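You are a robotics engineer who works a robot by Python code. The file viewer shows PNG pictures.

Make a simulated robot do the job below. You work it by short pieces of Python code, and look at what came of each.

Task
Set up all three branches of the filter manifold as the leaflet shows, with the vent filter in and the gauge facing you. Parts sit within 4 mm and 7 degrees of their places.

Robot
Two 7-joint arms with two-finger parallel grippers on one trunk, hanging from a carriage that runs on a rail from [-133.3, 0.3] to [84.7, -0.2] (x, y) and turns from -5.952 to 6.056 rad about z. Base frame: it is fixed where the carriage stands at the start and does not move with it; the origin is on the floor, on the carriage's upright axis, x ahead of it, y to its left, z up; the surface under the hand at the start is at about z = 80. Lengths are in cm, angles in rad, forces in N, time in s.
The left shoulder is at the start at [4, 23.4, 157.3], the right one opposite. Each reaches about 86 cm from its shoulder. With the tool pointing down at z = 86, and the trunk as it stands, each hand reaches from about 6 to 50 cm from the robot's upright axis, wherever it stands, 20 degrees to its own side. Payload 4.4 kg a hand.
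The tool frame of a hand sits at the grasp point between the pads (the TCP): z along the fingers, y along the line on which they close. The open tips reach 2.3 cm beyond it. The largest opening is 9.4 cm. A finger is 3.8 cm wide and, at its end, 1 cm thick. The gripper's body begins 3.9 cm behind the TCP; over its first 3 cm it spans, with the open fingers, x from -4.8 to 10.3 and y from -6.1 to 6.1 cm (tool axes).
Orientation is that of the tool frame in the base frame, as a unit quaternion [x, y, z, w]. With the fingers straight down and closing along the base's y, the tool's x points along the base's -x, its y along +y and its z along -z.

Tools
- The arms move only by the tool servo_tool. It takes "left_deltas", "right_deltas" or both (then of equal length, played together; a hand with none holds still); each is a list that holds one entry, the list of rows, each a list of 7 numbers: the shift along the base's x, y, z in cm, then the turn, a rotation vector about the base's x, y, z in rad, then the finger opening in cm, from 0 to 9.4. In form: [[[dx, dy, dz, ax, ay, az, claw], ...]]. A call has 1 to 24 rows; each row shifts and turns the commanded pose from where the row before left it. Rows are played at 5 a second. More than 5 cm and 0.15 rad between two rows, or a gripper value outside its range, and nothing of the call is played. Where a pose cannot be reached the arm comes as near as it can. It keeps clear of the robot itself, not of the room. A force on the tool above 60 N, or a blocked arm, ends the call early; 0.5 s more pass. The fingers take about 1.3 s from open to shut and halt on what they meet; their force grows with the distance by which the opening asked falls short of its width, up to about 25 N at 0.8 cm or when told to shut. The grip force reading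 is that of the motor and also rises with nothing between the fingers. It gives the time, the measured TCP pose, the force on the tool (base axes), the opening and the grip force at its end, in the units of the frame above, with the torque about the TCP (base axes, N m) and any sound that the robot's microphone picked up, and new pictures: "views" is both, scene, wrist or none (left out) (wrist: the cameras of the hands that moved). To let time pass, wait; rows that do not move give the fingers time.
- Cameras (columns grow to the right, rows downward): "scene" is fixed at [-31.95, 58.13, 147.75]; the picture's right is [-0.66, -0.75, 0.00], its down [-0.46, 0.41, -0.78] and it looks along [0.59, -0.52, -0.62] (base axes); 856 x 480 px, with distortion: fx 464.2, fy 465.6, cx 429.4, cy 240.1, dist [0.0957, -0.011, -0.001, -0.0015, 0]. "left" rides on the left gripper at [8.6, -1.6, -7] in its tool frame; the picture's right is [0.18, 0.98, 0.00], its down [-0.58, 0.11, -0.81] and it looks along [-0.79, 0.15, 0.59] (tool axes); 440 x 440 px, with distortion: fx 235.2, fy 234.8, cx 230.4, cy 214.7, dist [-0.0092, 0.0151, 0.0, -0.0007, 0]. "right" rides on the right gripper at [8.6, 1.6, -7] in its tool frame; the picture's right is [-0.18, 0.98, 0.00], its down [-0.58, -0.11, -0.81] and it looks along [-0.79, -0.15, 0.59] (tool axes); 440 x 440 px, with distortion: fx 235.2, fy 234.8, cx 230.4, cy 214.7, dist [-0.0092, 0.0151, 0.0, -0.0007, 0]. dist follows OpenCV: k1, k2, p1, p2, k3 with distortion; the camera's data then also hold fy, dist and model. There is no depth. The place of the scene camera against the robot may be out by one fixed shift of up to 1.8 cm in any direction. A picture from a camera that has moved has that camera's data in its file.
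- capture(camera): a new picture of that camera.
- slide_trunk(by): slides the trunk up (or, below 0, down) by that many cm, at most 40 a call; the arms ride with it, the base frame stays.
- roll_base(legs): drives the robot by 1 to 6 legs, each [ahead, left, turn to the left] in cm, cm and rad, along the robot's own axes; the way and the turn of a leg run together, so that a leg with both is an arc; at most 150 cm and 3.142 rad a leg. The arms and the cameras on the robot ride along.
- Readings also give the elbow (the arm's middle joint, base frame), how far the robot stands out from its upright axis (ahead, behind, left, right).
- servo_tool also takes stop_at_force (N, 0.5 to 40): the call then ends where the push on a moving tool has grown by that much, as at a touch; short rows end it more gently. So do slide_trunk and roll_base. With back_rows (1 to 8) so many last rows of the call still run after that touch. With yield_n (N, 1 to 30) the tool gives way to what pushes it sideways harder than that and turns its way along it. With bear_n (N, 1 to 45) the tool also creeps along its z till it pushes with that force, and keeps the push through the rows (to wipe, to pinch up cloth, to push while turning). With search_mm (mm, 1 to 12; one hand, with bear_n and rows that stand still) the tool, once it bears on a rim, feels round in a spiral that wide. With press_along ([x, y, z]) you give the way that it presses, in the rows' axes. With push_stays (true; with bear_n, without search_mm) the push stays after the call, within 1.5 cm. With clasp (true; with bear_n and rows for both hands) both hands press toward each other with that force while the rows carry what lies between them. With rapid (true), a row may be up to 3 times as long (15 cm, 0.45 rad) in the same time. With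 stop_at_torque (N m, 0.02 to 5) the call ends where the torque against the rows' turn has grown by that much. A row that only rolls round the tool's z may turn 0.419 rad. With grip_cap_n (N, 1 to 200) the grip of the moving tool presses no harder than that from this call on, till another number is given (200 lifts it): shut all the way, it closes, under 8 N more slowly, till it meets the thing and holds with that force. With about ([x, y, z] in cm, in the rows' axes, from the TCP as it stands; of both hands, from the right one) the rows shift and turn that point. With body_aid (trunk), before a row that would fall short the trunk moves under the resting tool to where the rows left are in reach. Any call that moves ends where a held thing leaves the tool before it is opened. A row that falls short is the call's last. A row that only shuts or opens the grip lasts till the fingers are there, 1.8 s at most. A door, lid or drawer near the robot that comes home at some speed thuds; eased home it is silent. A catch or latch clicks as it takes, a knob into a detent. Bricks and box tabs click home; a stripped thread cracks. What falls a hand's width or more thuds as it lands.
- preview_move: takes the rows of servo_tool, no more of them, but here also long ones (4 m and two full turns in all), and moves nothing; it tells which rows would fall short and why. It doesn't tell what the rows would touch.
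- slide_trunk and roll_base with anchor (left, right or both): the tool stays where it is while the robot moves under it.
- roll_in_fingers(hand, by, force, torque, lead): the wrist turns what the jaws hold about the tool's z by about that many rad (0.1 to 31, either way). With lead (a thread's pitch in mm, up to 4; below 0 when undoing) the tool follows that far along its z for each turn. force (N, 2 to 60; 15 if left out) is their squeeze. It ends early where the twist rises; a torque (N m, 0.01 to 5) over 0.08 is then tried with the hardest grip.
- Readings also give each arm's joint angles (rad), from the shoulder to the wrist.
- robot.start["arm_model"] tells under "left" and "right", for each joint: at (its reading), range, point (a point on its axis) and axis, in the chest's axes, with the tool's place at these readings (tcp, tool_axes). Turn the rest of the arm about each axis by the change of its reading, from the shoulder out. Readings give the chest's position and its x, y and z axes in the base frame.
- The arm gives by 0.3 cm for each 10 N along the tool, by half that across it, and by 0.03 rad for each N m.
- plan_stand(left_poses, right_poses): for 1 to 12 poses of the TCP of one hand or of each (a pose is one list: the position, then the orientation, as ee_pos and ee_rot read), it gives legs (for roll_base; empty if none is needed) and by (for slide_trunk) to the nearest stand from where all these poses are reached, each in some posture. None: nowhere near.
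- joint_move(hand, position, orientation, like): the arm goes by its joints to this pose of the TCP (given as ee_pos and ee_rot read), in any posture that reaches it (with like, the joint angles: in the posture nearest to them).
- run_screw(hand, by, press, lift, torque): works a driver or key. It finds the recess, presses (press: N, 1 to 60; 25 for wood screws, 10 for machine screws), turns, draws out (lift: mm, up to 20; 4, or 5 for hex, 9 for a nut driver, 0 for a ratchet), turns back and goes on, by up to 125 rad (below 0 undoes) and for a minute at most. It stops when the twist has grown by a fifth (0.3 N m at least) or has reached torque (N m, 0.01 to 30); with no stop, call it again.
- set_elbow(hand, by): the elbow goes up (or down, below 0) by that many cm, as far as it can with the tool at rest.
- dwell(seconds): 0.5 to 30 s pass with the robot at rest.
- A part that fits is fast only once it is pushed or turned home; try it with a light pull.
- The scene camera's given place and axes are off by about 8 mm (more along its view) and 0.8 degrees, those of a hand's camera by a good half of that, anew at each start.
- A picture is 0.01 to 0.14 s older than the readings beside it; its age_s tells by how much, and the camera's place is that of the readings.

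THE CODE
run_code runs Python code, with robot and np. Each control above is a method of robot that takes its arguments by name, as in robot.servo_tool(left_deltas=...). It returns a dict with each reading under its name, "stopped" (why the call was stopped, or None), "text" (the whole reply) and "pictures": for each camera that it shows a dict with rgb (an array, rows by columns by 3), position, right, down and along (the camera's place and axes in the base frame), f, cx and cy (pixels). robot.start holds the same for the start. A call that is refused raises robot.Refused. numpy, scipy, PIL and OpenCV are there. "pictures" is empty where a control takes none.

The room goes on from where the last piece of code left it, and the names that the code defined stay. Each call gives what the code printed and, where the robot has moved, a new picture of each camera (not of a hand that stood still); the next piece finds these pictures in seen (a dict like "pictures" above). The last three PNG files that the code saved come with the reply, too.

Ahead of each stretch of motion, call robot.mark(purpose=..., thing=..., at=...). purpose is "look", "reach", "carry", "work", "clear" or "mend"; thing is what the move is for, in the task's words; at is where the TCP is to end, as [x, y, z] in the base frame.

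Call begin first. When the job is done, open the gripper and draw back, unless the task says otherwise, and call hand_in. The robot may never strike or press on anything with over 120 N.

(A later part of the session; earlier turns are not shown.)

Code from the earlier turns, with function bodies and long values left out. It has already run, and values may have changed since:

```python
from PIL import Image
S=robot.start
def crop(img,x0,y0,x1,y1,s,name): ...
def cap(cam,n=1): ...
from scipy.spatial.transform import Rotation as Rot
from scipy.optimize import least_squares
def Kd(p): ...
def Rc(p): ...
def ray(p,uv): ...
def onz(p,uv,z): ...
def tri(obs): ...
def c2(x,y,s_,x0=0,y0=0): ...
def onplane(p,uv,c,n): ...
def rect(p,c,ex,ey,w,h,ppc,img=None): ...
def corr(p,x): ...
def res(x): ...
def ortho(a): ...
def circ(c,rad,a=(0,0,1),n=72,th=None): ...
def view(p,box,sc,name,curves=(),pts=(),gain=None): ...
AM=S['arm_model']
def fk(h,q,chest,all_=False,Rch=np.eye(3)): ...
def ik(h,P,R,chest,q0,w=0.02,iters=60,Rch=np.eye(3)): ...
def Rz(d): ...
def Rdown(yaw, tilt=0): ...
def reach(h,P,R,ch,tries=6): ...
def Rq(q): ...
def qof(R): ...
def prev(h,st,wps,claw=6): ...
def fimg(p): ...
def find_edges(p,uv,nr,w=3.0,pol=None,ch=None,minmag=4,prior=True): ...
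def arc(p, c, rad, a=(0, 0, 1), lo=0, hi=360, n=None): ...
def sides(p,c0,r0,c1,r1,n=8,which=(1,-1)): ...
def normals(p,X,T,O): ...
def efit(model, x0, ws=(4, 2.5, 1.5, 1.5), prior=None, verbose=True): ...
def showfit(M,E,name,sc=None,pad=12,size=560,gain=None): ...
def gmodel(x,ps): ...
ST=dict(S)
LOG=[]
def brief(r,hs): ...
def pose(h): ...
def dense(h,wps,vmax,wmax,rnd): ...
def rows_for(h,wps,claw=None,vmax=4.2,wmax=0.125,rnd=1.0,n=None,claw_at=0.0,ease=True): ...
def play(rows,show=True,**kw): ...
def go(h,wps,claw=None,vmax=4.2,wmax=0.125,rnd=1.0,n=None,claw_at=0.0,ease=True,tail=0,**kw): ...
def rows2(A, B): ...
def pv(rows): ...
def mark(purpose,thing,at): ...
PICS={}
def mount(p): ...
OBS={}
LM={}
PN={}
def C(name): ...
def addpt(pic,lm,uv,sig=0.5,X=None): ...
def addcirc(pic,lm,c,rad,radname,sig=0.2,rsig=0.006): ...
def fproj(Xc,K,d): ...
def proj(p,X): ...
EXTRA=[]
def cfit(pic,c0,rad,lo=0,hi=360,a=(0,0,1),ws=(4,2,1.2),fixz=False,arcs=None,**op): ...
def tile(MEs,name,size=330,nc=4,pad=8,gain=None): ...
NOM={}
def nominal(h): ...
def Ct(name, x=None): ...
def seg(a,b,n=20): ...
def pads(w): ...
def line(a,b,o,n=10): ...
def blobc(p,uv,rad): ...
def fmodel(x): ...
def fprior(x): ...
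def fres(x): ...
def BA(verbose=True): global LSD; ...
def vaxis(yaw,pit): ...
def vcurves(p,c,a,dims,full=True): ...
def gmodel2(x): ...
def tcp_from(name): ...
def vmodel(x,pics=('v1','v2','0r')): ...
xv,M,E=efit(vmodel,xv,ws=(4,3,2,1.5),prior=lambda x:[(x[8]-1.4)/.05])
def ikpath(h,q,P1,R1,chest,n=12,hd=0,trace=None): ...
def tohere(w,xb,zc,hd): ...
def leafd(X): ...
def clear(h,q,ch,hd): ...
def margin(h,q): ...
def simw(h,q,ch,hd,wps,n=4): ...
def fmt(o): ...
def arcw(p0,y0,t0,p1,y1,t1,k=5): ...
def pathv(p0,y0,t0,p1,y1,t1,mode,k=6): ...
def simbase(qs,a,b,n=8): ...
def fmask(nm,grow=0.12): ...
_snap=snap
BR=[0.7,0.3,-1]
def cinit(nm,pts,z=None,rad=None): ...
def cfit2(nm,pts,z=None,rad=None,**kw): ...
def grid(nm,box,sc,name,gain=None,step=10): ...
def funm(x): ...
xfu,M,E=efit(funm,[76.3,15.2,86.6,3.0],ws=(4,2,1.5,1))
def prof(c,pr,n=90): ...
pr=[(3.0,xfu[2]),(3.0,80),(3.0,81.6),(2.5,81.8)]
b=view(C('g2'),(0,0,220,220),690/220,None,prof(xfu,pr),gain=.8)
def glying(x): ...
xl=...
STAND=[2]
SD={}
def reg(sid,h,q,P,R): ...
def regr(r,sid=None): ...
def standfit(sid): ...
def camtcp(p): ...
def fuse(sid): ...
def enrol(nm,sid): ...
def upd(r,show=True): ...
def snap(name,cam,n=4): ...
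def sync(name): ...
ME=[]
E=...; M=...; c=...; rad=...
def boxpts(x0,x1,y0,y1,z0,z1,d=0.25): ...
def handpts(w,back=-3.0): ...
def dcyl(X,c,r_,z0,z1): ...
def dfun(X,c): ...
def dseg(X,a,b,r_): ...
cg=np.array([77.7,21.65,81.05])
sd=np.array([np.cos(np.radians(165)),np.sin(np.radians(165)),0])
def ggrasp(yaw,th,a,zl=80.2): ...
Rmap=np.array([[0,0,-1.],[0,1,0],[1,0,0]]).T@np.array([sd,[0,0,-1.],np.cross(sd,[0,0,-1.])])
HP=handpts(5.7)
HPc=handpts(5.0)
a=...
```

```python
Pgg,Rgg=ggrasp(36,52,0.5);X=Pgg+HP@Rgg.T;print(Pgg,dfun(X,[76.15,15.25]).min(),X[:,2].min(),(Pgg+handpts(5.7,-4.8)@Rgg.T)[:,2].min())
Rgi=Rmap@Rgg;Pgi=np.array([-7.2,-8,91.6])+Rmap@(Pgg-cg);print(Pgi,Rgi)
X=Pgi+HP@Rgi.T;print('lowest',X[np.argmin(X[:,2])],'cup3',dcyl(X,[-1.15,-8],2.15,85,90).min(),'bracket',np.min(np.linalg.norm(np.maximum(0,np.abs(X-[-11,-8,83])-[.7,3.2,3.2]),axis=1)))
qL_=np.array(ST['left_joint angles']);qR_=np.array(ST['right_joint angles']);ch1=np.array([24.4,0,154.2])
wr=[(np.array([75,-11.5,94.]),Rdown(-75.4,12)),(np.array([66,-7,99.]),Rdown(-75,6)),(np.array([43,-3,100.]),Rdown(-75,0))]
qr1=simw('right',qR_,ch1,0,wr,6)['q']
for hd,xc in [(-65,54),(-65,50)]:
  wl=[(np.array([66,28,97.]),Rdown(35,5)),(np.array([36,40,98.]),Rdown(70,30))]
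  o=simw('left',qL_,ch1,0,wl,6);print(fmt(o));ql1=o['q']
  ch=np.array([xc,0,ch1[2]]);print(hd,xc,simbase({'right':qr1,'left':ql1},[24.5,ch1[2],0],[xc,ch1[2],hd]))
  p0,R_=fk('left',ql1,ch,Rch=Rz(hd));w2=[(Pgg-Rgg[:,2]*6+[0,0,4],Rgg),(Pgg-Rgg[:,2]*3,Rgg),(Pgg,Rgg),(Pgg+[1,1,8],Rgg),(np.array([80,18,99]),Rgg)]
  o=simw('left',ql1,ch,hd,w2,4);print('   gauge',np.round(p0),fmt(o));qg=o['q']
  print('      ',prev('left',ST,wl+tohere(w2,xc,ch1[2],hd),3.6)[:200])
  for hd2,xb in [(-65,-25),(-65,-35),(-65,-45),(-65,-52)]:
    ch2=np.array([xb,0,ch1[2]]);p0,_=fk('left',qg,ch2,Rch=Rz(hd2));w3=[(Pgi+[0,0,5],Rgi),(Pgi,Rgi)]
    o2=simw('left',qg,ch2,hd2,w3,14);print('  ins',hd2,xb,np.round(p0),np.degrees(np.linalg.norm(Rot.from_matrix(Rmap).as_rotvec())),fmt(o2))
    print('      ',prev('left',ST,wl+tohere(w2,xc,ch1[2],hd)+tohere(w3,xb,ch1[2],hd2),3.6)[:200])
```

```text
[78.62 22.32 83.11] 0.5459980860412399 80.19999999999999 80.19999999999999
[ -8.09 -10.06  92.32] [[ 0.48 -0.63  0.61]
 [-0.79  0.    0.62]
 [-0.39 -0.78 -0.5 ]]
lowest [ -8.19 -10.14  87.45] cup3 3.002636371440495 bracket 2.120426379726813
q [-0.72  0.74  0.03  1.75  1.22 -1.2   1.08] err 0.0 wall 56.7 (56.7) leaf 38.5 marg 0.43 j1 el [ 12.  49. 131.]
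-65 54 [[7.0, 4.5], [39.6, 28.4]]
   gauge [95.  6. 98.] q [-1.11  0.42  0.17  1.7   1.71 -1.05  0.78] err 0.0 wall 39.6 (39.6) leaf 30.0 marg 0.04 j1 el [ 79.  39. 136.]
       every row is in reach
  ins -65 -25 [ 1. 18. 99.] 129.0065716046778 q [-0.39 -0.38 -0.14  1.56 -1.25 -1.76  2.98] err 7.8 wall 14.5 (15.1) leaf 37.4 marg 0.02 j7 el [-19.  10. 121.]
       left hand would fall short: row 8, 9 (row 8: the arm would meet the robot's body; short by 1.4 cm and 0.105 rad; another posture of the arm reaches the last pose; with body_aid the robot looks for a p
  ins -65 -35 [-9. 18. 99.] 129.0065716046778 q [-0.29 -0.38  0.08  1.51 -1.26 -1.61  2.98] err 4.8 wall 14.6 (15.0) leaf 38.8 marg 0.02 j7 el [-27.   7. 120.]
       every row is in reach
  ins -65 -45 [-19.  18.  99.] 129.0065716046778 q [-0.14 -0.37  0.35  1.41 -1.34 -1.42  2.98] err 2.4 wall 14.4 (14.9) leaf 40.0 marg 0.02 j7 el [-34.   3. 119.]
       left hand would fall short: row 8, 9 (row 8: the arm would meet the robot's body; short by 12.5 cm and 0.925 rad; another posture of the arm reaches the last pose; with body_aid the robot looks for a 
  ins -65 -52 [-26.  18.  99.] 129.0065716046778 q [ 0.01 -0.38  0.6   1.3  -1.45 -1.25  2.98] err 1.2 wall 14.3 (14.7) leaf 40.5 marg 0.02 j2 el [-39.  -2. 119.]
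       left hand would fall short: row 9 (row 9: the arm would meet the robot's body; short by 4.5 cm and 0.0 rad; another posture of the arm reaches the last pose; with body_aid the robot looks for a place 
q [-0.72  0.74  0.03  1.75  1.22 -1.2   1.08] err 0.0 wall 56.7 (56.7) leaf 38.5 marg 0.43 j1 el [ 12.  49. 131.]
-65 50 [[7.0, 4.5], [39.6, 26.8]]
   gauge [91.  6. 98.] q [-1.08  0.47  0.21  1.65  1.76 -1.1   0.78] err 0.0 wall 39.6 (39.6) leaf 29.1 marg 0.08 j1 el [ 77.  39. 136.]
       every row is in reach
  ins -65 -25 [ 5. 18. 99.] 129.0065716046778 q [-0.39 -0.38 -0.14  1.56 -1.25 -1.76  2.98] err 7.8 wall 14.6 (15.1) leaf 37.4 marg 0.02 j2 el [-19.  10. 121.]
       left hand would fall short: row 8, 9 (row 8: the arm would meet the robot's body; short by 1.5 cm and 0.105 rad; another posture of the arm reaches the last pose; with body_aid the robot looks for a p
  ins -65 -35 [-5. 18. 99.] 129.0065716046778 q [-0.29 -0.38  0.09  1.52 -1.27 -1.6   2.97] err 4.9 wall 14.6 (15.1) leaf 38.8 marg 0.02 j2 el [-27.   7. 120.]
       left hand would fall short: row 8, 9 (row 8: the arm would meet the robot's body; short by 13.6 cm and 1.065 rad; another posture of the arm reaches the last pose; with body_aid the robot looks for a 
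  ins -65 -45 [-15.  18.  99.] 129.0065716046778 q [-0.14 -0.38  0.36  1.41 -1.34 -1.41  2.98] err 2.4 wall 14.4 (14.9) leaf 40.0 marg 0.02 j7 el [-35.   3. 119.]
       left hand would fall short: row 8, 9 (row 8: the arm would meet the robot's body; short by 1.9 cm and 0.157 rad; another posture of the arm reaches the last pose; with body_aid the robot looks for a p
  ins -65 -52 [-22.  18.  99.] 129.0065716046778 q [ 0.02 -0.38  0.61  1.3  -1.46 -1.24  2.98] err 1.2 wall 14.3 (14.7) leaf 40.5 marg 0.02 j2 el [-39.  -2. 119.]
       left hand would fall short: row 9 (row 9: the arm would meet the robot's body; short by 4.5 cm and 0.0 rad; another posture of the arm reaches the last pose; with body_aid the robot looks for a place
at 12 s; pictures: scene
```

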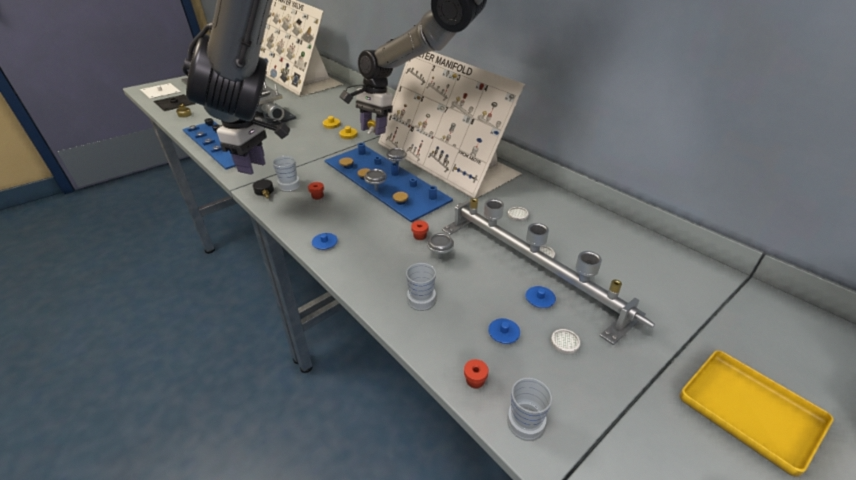

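```python
def allik(h,P,R,ch,hd,n=40,seed=0):
    rng=np.random.default_rng(seed);lo,hi=np.array(AM[h]['range']).T;out=[]
    for k in range(n):
        q,e,er,el=ik(h,np.array(P,float),R,ch,rng.uniform(lo+.2,hi-.2),iters=60,Rch=Rz(hd))
        if e<.03 and er<.003: out.append((margin(h,q)[0],q,el))
    return sorted(out,key=lambda t:-t[0])
for hd2,xb in [(-65,-30),(-65,-45),(-65,-58),(-90,-45),(-90,-60),(-40,-30),(-40,-45)]:
    ch2=np.array([xb,0,154.2]);so=allik('left',Pgi,Rgi,ch2,hd2,50);print(hd2,xb,len(so))
    for sg in (1,-1):
        for s7 in (1,-1):
            c=[t for t in so if t[1][5]*sg>0 and t[1][6]*s7>0]
            if c: print('    %.2f'%c[0][0],c[0][1],np.round(c[0][2]),np.round(clear('left',c[0][1],ch2,hd2)[0],1))
```

```text
-65 -30 17
    0.27 [ 0.73  0.07 -2.29  1.23 -1.87  1.72  1.56] [  3. -15. 125.] 14.3
    0.17 [ 0.64  0.14 -2.1   1.23  1.09 -1.84 -1.64] [  4. -12. 123.] 14.3
-65 -45 17
    0.28 [ 0.73  0.39 -2.11  1.27 -2.15  1.73  1.31] [ -2.  -9. 127.] 14.3
    0.32 [ 0.78  0.37 -2.19  1.27  1.07 -1.68 -1.8 ] [ -2. -11. 127.] 14.3
-65 -58 28
    0.41 [ 0.81  0.52 -2.16  1.14 -2.17  1.56  1.09] [-10.  -8. 130.] 14.3
    0.35 [ 0.01 -0.05  0.22  1.14  2.05  1.48 -0.02] [-35.   3. 117.] 14.3
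    0.29 [ 0.86  0.49 -2.27  1.14  1.06 -1.5  -2.02] [-11.  -9. 130.] 14.3
-90 -45 24
    0.40 [ 0.65  0.65 -2.17  1.47 -1.96  1.48  1.62] [ -1. -22. 128.] 11.3
    0.06 [-0.06  0.66 -0.99  1.47  0.45 -1.95 -1.96] [ -1.  -4. 123.] 14.3
-90 -60 34
    0.40 [-0.31  0.14  0.35  1.32  2.46  1.61  0.13] [-30.   5. 118.] 14.3
    0.39 [-0.23 -0.01  0.6   1.32  2.23  1.47 -0.01] [-35.   2. 117.] 14.3
    0.08 [ 0.21 -0.29  1.44  1.32 -1.55 -0.91  2.92] [-44. -12. 118.] 14.3
    0.30 [-0.09  0.85 -0.91  1.32  0.48 -1.7  -2.18] [-10.  -4. 127.] 14.3
-40 -30 18
    0.15 [-0.07 -0.24 -0.69  0.98  2.14  1.85  0.35] [-19.   7. 118.] 14.3
    0.17 [ 0.68 -0.19 -2.34  0.98  1.04 -1.84 -1.91] [ -2.  -5. 125.] 14.3
-40 -45 17
    0.28 [ 0.1  -0.12 -0.55  0.96  2.2   1.72  0.19] [-26.   7. 118.] 14.3
    0.28 [ 0.81 -0.01 -2.29  0.96  0.94 -1.72 -2.13] [ -9.  -3. 127.] 14.3
at 12 s; pictures: none, as the robot has not moved
```

```python
sync('v4');sync('g3')
wl=[(np.array([66,28,97.]),Rdown(35,5)),(np.array([30,39,97.]),Rdown(75,30))]
o=simw('left',qL_,ch1,0,wl,6);print(fmt(o));print(simbase({'right':qr1,'left':o['q']},[24.5,ch1[2],0],[52,ch1[2],-65]),fk('left',o['q'],np.array([52,0,154.2]),Rch=Rz(-65))[0])
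mark('carry','vent filter',[30,-7.5,94])
rw=rows2(('right',wr,dict()),('left',wl,dict(claw=5.7)))
if pv(rw):
    r_=play(rw);print(r_['stands out'])
    if not r_['stopped'] and r_['right_elbow'][1]>-28:
        r_=upd(robot.roll_base(legs=[[29,0,-1.134]]),False);brief(r_,['right','left']);print(r_['robot x, y, heading'],r_['stands out'])
        snap('v5','right');snap('g4','left');snap('s3','scene')
```

```text
q [-0.88  0.7   0.05  1.77  1.23 -1.05  1.08] err 0.0 wall 56.7 (56.7) leaf 38.5 marg 0.27 j1 el [  9.  48. 134.]
[[7.0, 4.5], [39.6, 29.9]] [89.71 11.41 97.  ]
preview: every row is in reach
t 15.1 stopped=None
 right pos [43.06, -3.03, 100.16] F [0.1, 0.3, -0.2] T [-0.02, 0.01, 0.01] w 4.24 gf 24.7 q [-0.3, 0.12, -0.76, 1.92, -0.12, -1.61, 2.07] el [20.0, -26.0, 118.0]
 left pos [30.03, 38.91, 97.17] F [0.5, 0.5, -0.1] T [-0.01, 0.0, -0.01] w 5.69 gf 0.1 q [-0.88, 0.69, 0.07, 1.78, 1.23, -1.07, 1.06] el [8.0, 47.0, 133.0]
 left joints allow a turn about the tool's z of: [4.189, -2.793]
 right joints allow a turn about the tool's z of: [1.047, -6.283] chest [24.56, -0.1, 154.23]
[26.8, 24.4, 54.9, 33.3]
t 18.6 stopped=None
 right pos [53.22, -18.05, 100.14] F [0.7, 0.4, 0.0] T [0.01, 0.03, 0.03] w 4.24 gf 24.7 q [-0.3, 0.12, -0.77, 1.92, -0.13, -1.61, 2.08] el [23.0, -7.0, 118.0]
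 left pos [85.39, 12.08, 97.11] F [0.6, -0.1, 0.2] T [-0.03, -0.02, -0.02] w 5.69 gf 0.0 q [-0.88, 0.69, 0.07, 1.78, 1.23, -1.07, 1.07] el [83.0, 35.0, 134.0]
 cut short: leg 1 chest [47.87, -0.05, 154.17]
[48.05, -0.32, -1.116] [26.8, 24.4, 54.9, 33.2]
at 19 s; pictures: scene, right, left
```

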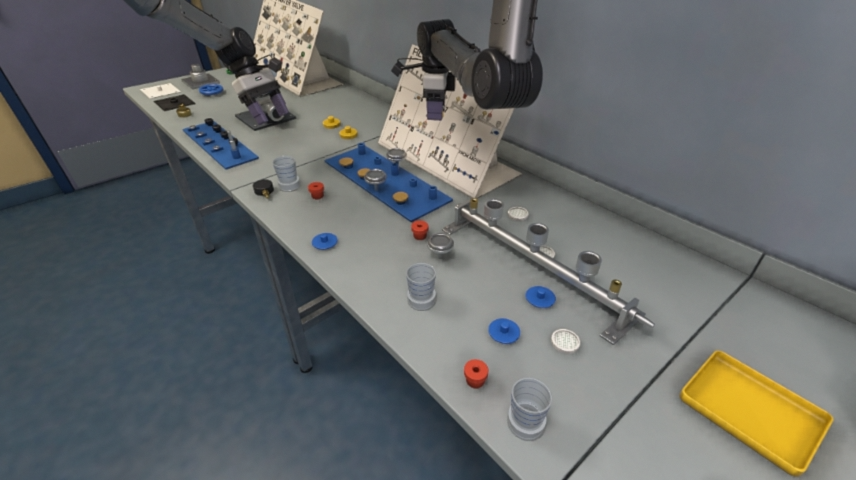

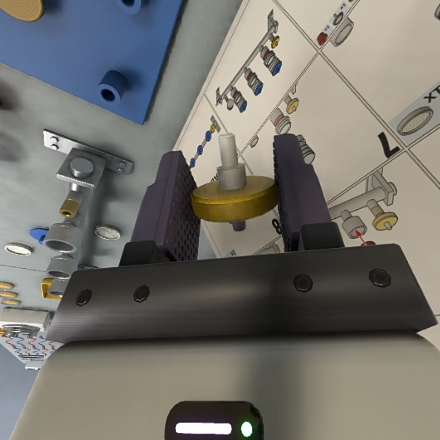

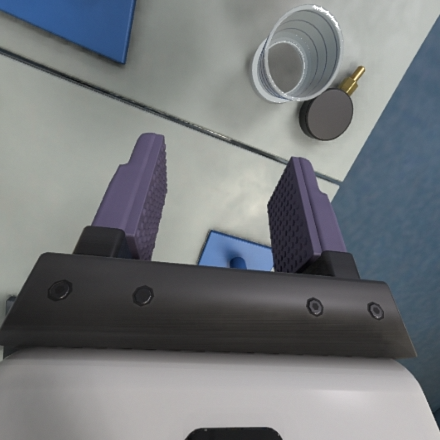

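```python
grid('v5',(0,110,150,290),7,'a.png',gain=.8)
Image.fromarray(rect(C('v5'),np.array([49,-22.5,89.2]),np.array([-1.,0,0]),np.array([0,0.52,-0.855]),26,22,45)).save('b.png')
grid('g4',(235,0,385,150),7,'c.png',gain=.8)
print(standfit(STAND[0]),PICS['v5']['dev'],PICS['g4']['dev'])
```

```text
(array([ 47.84,  -0.08, 154.19,  -1.12]), np.float64(0.673253169781974)) [ 0.04 -0.03 -0.09 -0.11  0.06  0.02] [ 0.08  0.07  0.08 -0.04  0.13  0.01]
at 19 s; pictures: a.png, b.png, c.png
```

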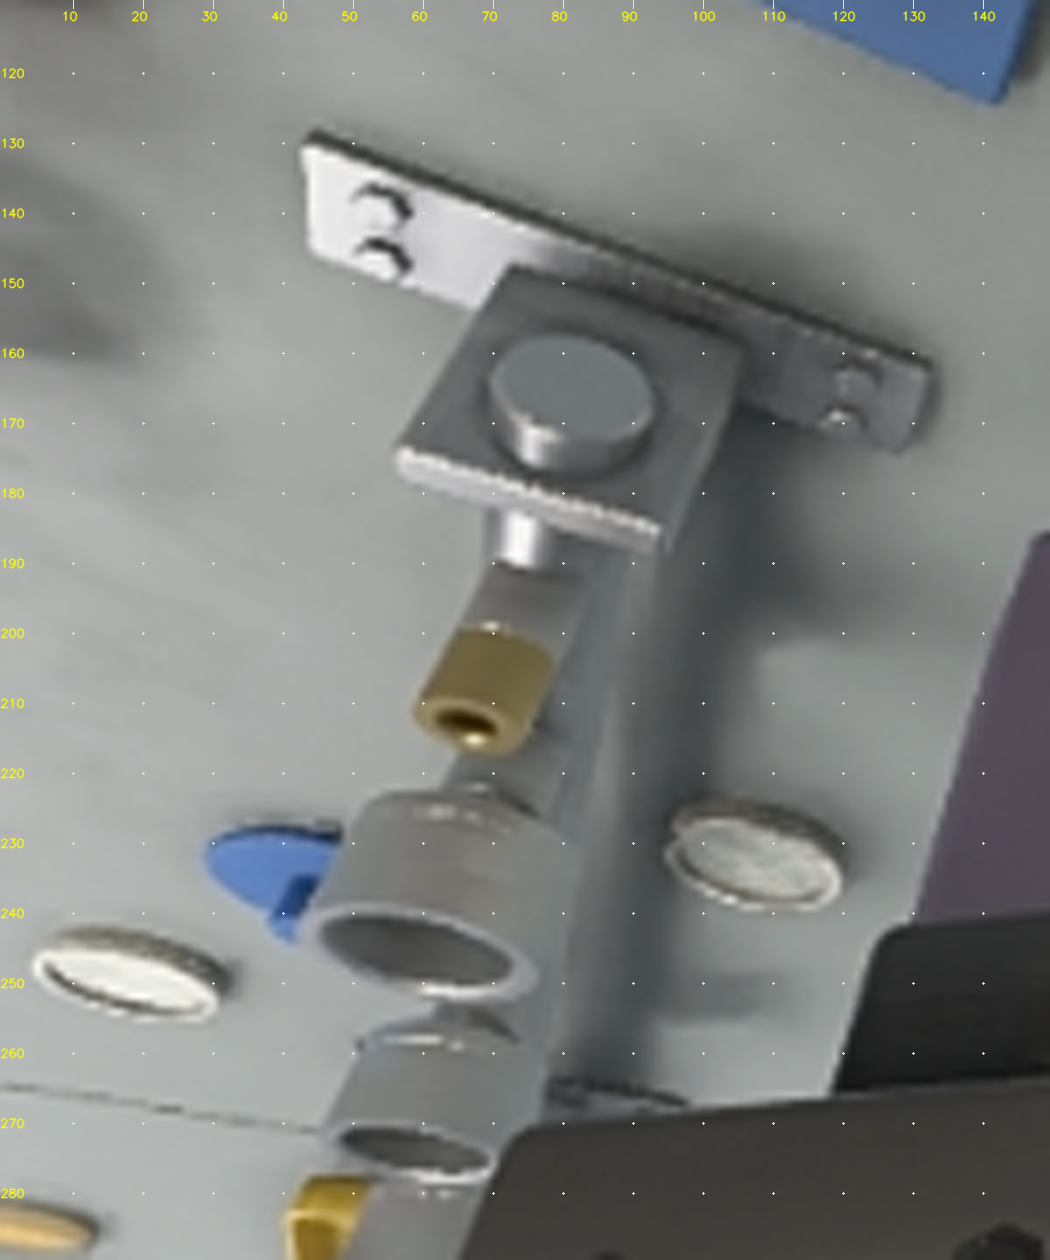

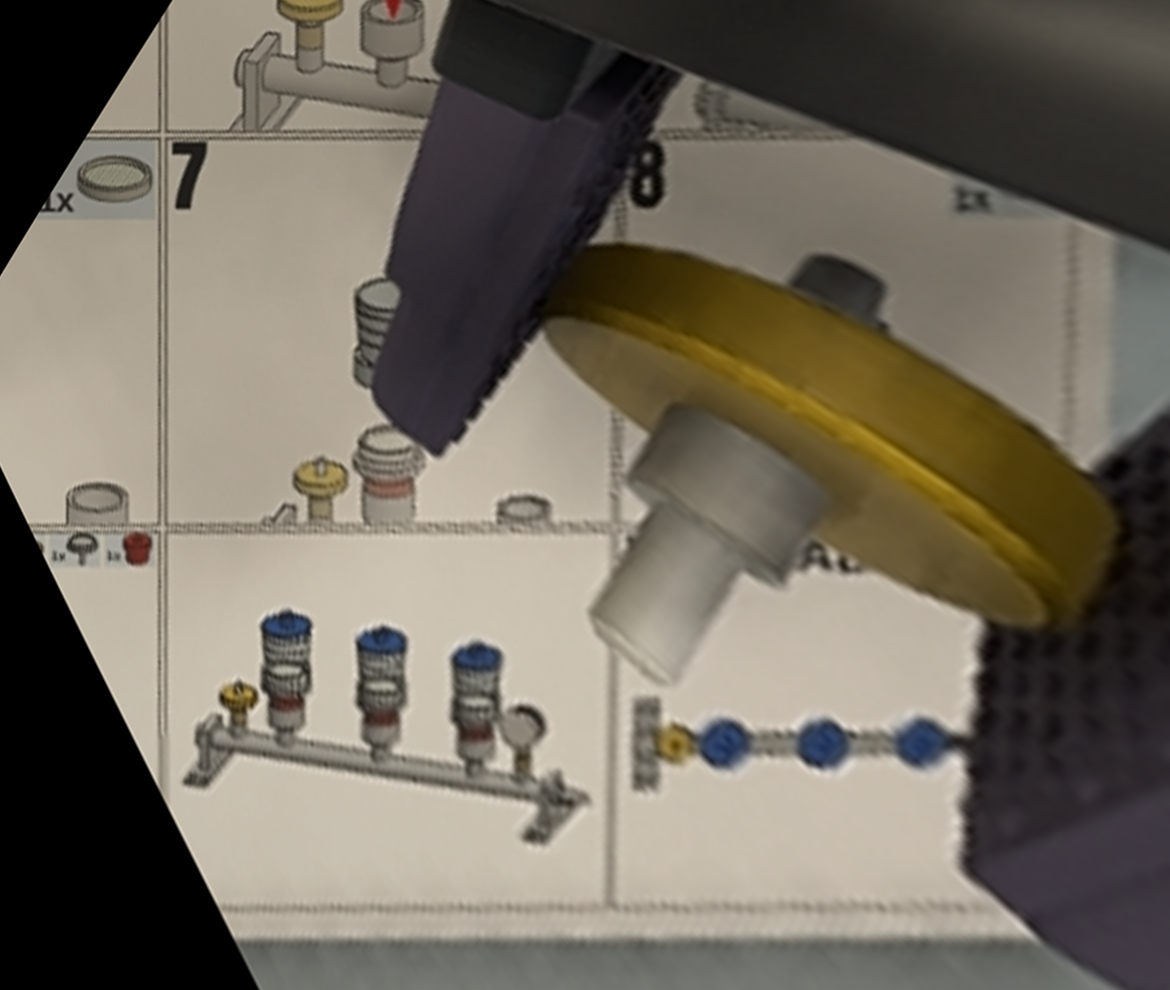

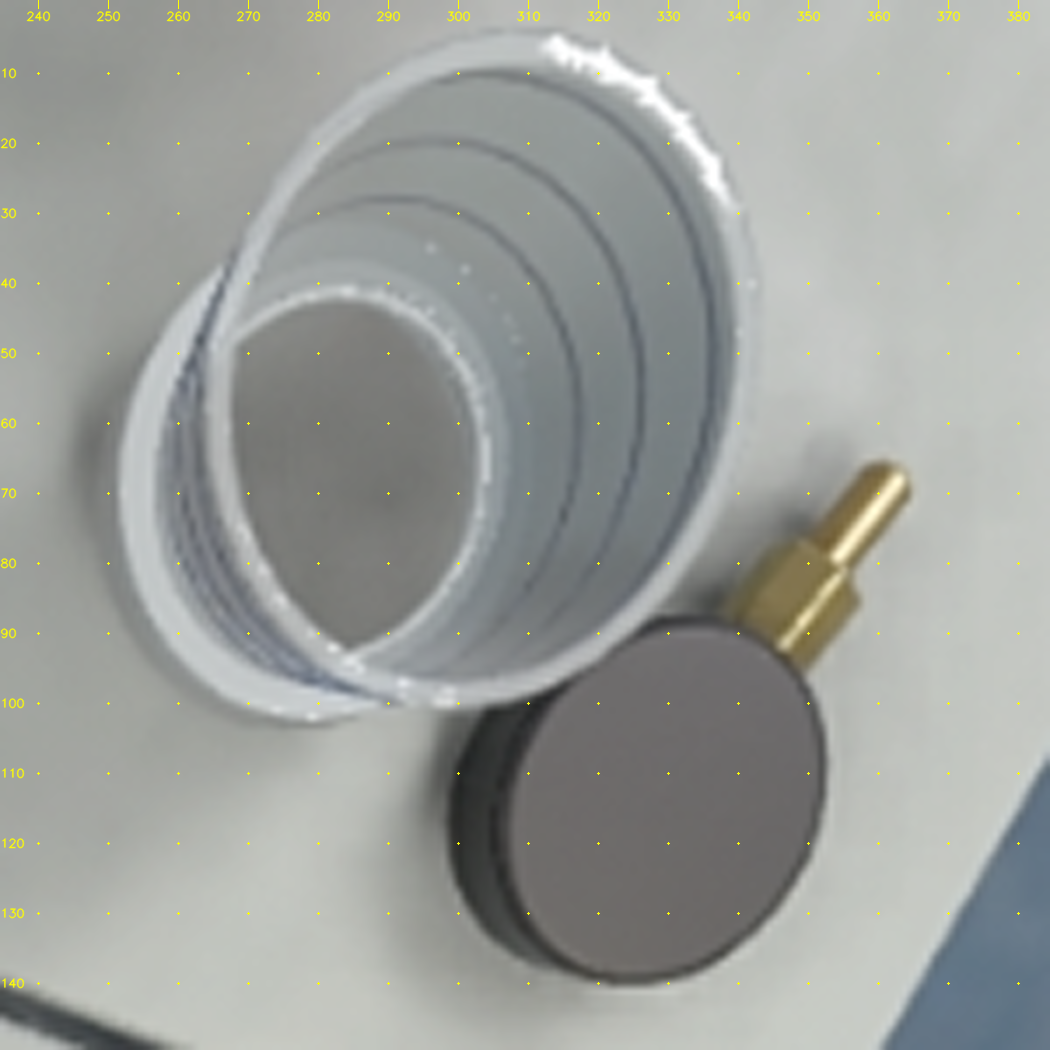

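```python
ME=[]
c,rad,M,E=cfit2('g4',[(307.5,115),(333,90),(352,110),(326,139),(313,101)],z=82.1,ws=(1.5,1,1),pol=-1);ME.append((M,E));addcirc('g4','gback',c,rad,'gback',.25,.006)
c,rad,M,E=cfit2('g4',[(264,57),(280,19),(311,4),(343,45),(325,89),(295,100)],z=87.0,ws=(2,1.5,1),pol=-1);ME.append((M,E));addcirc('g4','fun1',c,rad,'funrim',.25,.006)
c,rad,M,E=cfit2('v5',[(100,92),(109,84),(121,90),(112,101)],z=83.7,ws=(2,1.5,1));ME.append((M,E));addcirc('v5','post5',c,rad,'post',.25,.01)
c,rad,M,E=cfit('0s',c,1.1,fixz=True,ws=(2,1.5,1));ME.append((M,E));addpt('0s','post5',proj(C('0s'),c),0.6)
X,e=tri([(C('v5'),(66,213)),(C('0s'),c2(515,232,15,440,185))]);print('port1',X,e)
X2,e=tri([(C('v5'),(59.5,245.5)),(C('0s'),c2(822,290,15,440,185))]);print('cup1',X2,e)
X3,e=tri([(C('v5'),(59,274)),(C('0s'),c2(593,194,4,390,180))]);print('cup2',X3,e)
def portm(p,c,ro=0.85,L=1.6):
    up=np.array([0,0,1.]);return [(p,arc(p,c,ro-.04,up,100,260),dict(ch=BR,pol=-1)),(p,sides(p,c-up*.2,ro,c-up*L,ro,7),dict(ch=BR,pol=-1))]
for nm in ('v5','0s'):
    p=C(nm);x,M,E=efit(lambda x:portm(p,np.r_[x[:2],X[2]],x[2]),[X[0],X[1],.85],ws=(2,1.5,1));ME.append((M,E));addpt(nm,'port1',proj(p,np.r_[x[:2],X[2]]),0.35,X)
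addpt('v5','cup1',(59.5,245.5),.7,X2);addpt('0s','cup1',c2(822,290,15,440,185),.7);addpt('v5','cup2',(59,274),.7,X3);addpt('0s','cup2',c2(593,194,4,390,180),.7)
addpt('v5','mem1',(107.5,233.3),.6,[26,-21,80.8]);addpt('0s','mem1',c2(512,131,4,390,180),.7)
addpt('g4','seam',(342,183),1.0);addpt('g4','bcorner',(125,64),1.0)
EXTRA.append(lambda L,R:(L['post5'][2]-L['post1'][2])/0.01)
tile(ME,'a.png',nc=3,size=400,pad=8,gain=.8)
BA()
for k in ['post1','post5','gback','fun1','port1','cup1','cup2','mem1']: print(k,LM[k],LSD[k])
def vhand(x,pics):
    c=x[:3];a=np.array([np.cos(x[3])*np.cos(x[4]),np.sin(x[4]),np.sin(x[3])*np.cos(x[4])]);o=[];d=xv[5:13].copy();d[0]=x[5];d[4]=x[6]
    for nm in pics:
        p=Ct(nm);p.pop('mask',None);o+=vcurves(p,c,a,d)[1:-1]
        o.append((p,arc(p,c+a*d[3],d[2]-.02,a,-80,80),dict()))
        cc=c+a*d[5];v=np.cross(a,p['position']-cc);v/=np.linalg.norm(v);o.append((p,line(cc-v*.12,cc+v*.12,a,3),dict(pol=-1)))
    return o
for nm in ['v2','v3','v4']:
    xh,M,E=efit(lambda x:vhand(x,[nm]),[-.44,0,.9,np.radians(31.3),0,2.143,.386],ws=(3,2,1.5,1),prior=lambda x:[(x[5]-2.143)/.003,(x[6]-.386)/.01]);print(np.degrees(xh[3:5]))
showfit(M,E,'b.png',size=800)
```

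```text
g4 [77.83 21.58 82.1 ] r 2.275 n 57 med 0.23
g4 [75.85 15.44 87.  ] r 2.916 n 56 med 0.19
v5 [44.98 -9.29 83.7 ] r 0.820 n 47 med 0.34
0s [44.39 -9.23 83.7 ] r 0.756 n 59 med 0.11
port1 [28.69 -7.7  88.32] [array([-0.2, -0.2]), array([ 0.1, -0.1])]
cup1 [22.66 -7.72 90.26] [array([0., 0.]), array([-0.,  0.])]
cup2 [10.78 -7.72 90.3 ] [array([0., 0.]), array([-0.,  0.])]
fit [28.537, -7.758, 0.871] | n,med px [(26, 0.11), (14, 0.06)]
fit [28.784, -7.694, 0.862] | n,med px [(26, 0.12), (14, 0.07)]
chi2/n 0.87
scene [-0.38 -0.29  0.02 -0.45 -0.44  0.27] +- [0.49 0.44 0.36 0.19 0.23 0.15]
right [-0.18 -0.12  0.21 -0.16  0.29  0.03] +- [0.02 0.06 0.08 0.11 0.08 0.06]
left [ 0.39 -0.29  0.5   0.15 -0.   -0.56] +- [0.02 0.06 0.07 0.11 0.07 0.05]
{'frit': 1.909, 'stop': 1.972, 'post': 1.092, 'post2': 0.993, 'gback': 2.278, 'funrim': 2.882}
  big ('0s', 'mem1') [-3.06  1.51] 0
  big ('v5', 'post5') [-0.02  0.08] -0.248
post1 [76.67 -9.31 83.7 ] [0.03 0.06 0.09]
post5 [44.91 -9.3  83.7 ] [0.09 0.07 0.09]
gback [77.78 21.66 82.03] [0.07 0.05 0.09]
fun1 [75.89 15.34 87.34] [0.06 0.05 0.07]
port1 [28.72 -7.79 88.45] [0.16 0.09 0.12]
cup1 [22.68 -7.74 90.32] [0.22 0.12 0.15]
cup2 [10.82 -7.73 90.37] [0.23 0.14 0.16]
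mem1 [ 20.99 -13.18  85.92] [0.27 0.12 0.18]
fit [-0.464, 0.05, 1.003, 0.543, 0.005, 2.143, 0.389] | n,med px [(23, 0.16), (6, 0.13), (6, 0.08), (8, 0.1), (14, 0.15), (10, 0.7), (3, 0.16)]
[31.09  0.27]
fit [-0.358, 0.02, 0.972, 0.541, 0.014, 2.143, 0.388] | n,med px [(23, 0.23), (6, 0.06), (6, 0.12), (8, 0.15), (14, 0.16), (6, 0.86), (3, 0.1)]
[31.02  0.78]
fit [-0.404, 0.019, 1.025, 0.538, 0.008, 2.143, 0.382] | n,med px [(23, 0.23), (6, 0.22), (6, 0.1), (6, 0.42), (14, 0.2), (6, 0.62), (3, 0.16)]
[30.83  0.44]
at 19 s; pictures: a.png, b.png
```

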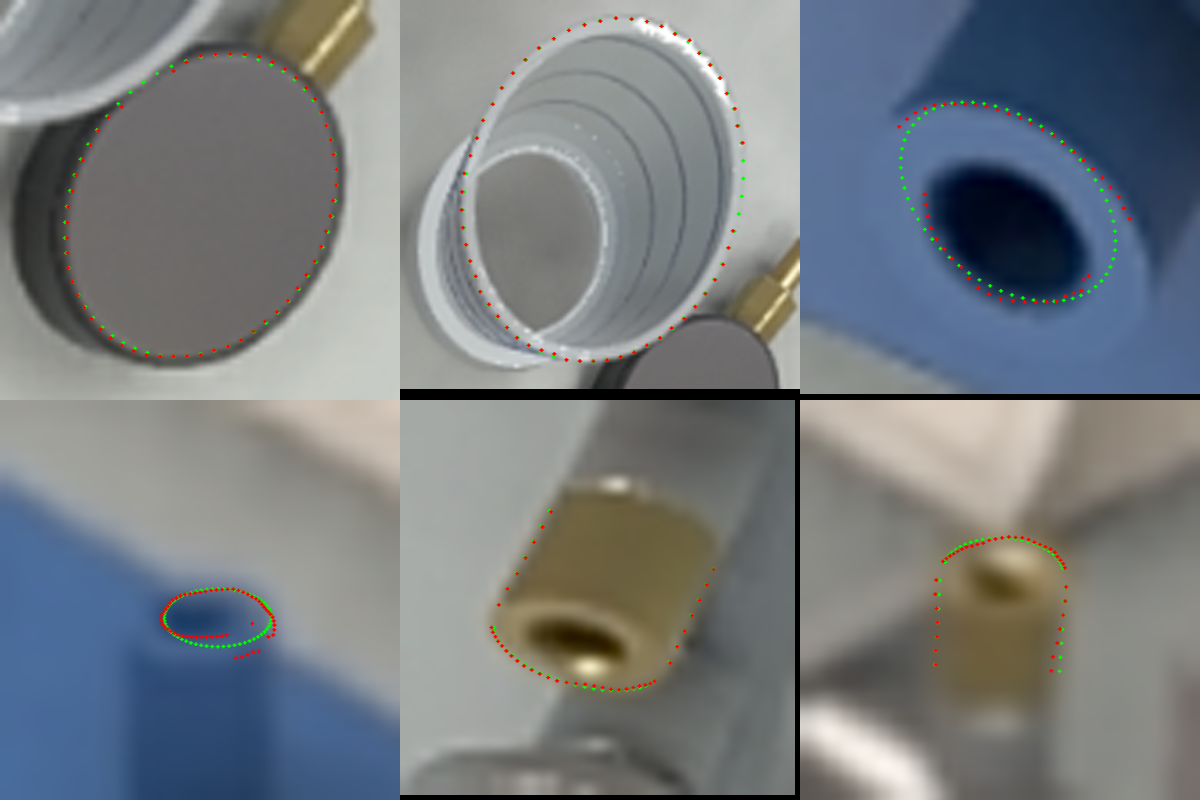

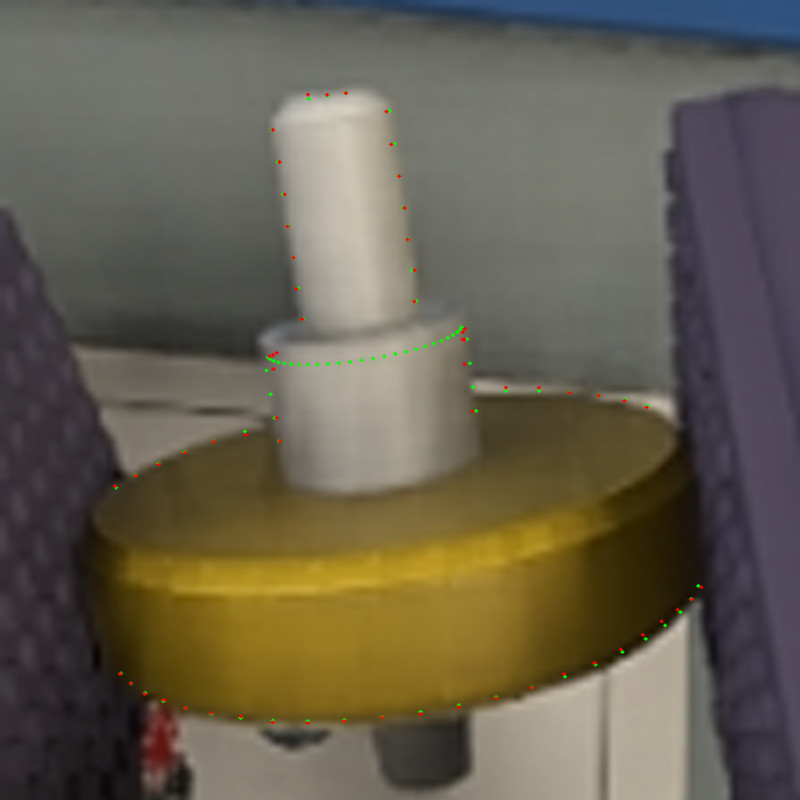

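```python
for k in [('v5','mem1'),('0s','mem1'),('v5','post5'),('0s','post5')]: OBS.pop(k)
c,rad,M,E=cfit2('v5',[(105,91),(110,88),(116,93),(111,97)],z=83.6,ws=(1.5,1),pol=1);addpt('v5','post5',proj(C('v5'),c),.4)
addpt('0s','post5',c2(1014,337,5,230,120),.7)
BA();print(LM['port1'],LM['post5'],'membrane2',onz(C('v5'),(107.5,233.3),80.9))
def vecrot(a,b):
    v=np.cross(a,b);return Rot.from_rotvec(v/np.linalg.norm(v)*np.arctan2(np.linalg.norm(v),a@b)).as_matrix()
VC=np.array([-0.39,0.02,1.0]);VA=np.array([np.cos(np.radians(31)),0.008,np.sin(np.radians(31))]);VA/=np.linalg.norm(VA);VT=VC+2.98*VA
Rvi=Rdown(-152,-59);Rvi=vecrot(Rvi@VA,np.array([0,0,-1.]))@Rvi
def ventpose(h): return LM['port1']+[0,0,h]-Rvi@VT
X=ventpose(-1.5)+handpts(4.9)@Rvi.T
print('seated TCP',ventpose(-1.5),'lowest',X[np.argmin(X[:,2])],'stopper2',dcyl(X,onz(C('0s'),c2(950,528,5,230,120),83.05),2.05,80,83.1).min(),'cup1',dcyl(X,LM['cup1'],2.2,86,90.4).min(),'bracket',np.min(np.linalg.norm(np.maximum(0,np.abs(X-[31.8,-7.8,83])-[1.2,2.6,3.3]),axis=1)))
sync('v5');xs,_=standfit(STAND[0]);CH,HD=xs[:3],np.degrees(xs[3])
p0,R_=pose('right');w=[(np.array([42,-11,98.5]),Rdown(-147,-30)),(ventpose(4.5),Rvi),(ventpose(1.2),Rvi)]
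print(fmt(simw('right',np.array(ST['right_joint angles']),CH,HD,w+[(ventpose(-1.5),Rvi)],4)))
mark('carry','vent filter',ventpose(-1.5))
rw={'right':rows_for('right',w)}
if pv(rw):
    play(rw);snap('v6','right');snap('s4','scene',8)
```

```text
v5 [44.61 -9.35 83.6 ] r 0.564 n 46 med 0.07
chi2/n 0.18
scene [-0.32 -0.17 -0.17 -0.41 -0.43  0.23] +- [0.49 0.44 0.36 0.19 0.23 0.15]
right [-0.18 -0.11  0.17 -0.11  0.29  0.02] +- [0.02 0.06 0.08 0.11 0.08 0.06]
left [ 0.39 -0.29  0.5   0.17 -0.   -0.55] +- [0.02 0.06 0.07 0.11 0.07 0.05]
{'frit': 1.91, 'stop': 1.973, 'post': 1.095, 'post2': 0.995, 'gback': 2.278, 'funrim': 2.882}
[28.69 -7.75 88.39] [44.75 -9.34 83.71] membrane2 [ 12.03 -12.9   80.9 ]
seated TCP [29.61 -7.24 90.05] lowest [40.38 -5.41 83.07] stopper2 1.1623606118372185 cup1 1.2512459729362988 bracket 0.9939913285745736
q [-0.52  0.16 -0.85  1.34 -0.85 -1.83  2.7 ] err 0.0 wall 17.8 (19.3) leaf 5.8 marg 0.04 j6 el [ 18.  -0. 121.]
preview: every row is in reach
t 21.3 stopped=None
 right pos [29.65, -7.42, 92.8] F [-0.1, -0.2, -0.4] T [0.02, 0.01, -0.01] w 4.24 gf 24.9 q [-0.69, 0.04, -0.6, 1.47, -1.11, -1.71, 2.52] el [19.0, 5.0, 124.0]
 right joints allow a turn about the tool's z of: [0.524, -5.76] chest [47.88, -0.06, 154.19]
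at 21 s; pictures: scene, right
```

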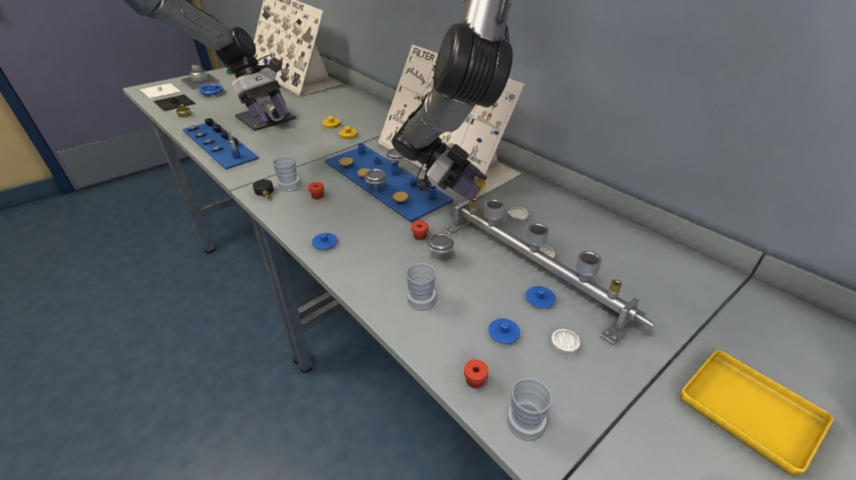

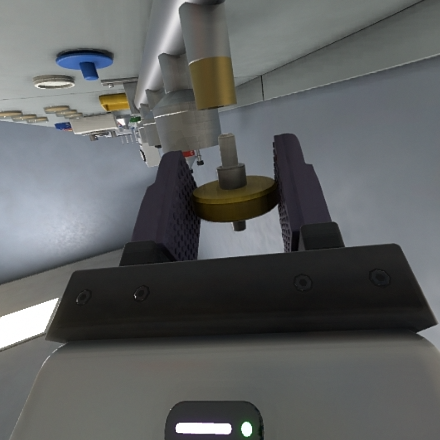

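```python
P,R=tcp_from('v6');print('asked',ventpose(1.2),'got',P,PICS['v6']['dev'],np.degrees(Rot.from_matrix(R@Rvi.T).as_rotvec()))
def ventc(P,R): return [np.vstack([circ(P+R@(VC+d*VA),r_,R@VA,40) for d,r_ in((2.98,.386),(1.5,.386),(1.5,.69),(.45,2.14),(-.45,2.14))])]
pc=[np.vstack([circ(LM['port1']-[0,0,d],.86,n=40) for d in(0,1.8)])]
a=view(C('v6'),(160,0,300,230),4.3,None,ventc(P,R)+pc,gain=.7);Image.fromarray(a).save('a.png')
view(C('s4'),(450,168,500,222),18,'b.png',ventc(P,R)+pc,gain=.7)
Image.fromarray(view(C('v6'),(0,30,220,190),6,None,gain=.8)[::-1,::-1]).save('c.png')
```

```text
asked [29.61 -7.24 92.75] got [29.65 -7.39 92.78] [ 0.06 -0.1  -0.09  0.01 -0.06  0.  ] [ 0.11 -0.1  -0.01]
at 21 s; pictures: a.png, b.png, c.png
```

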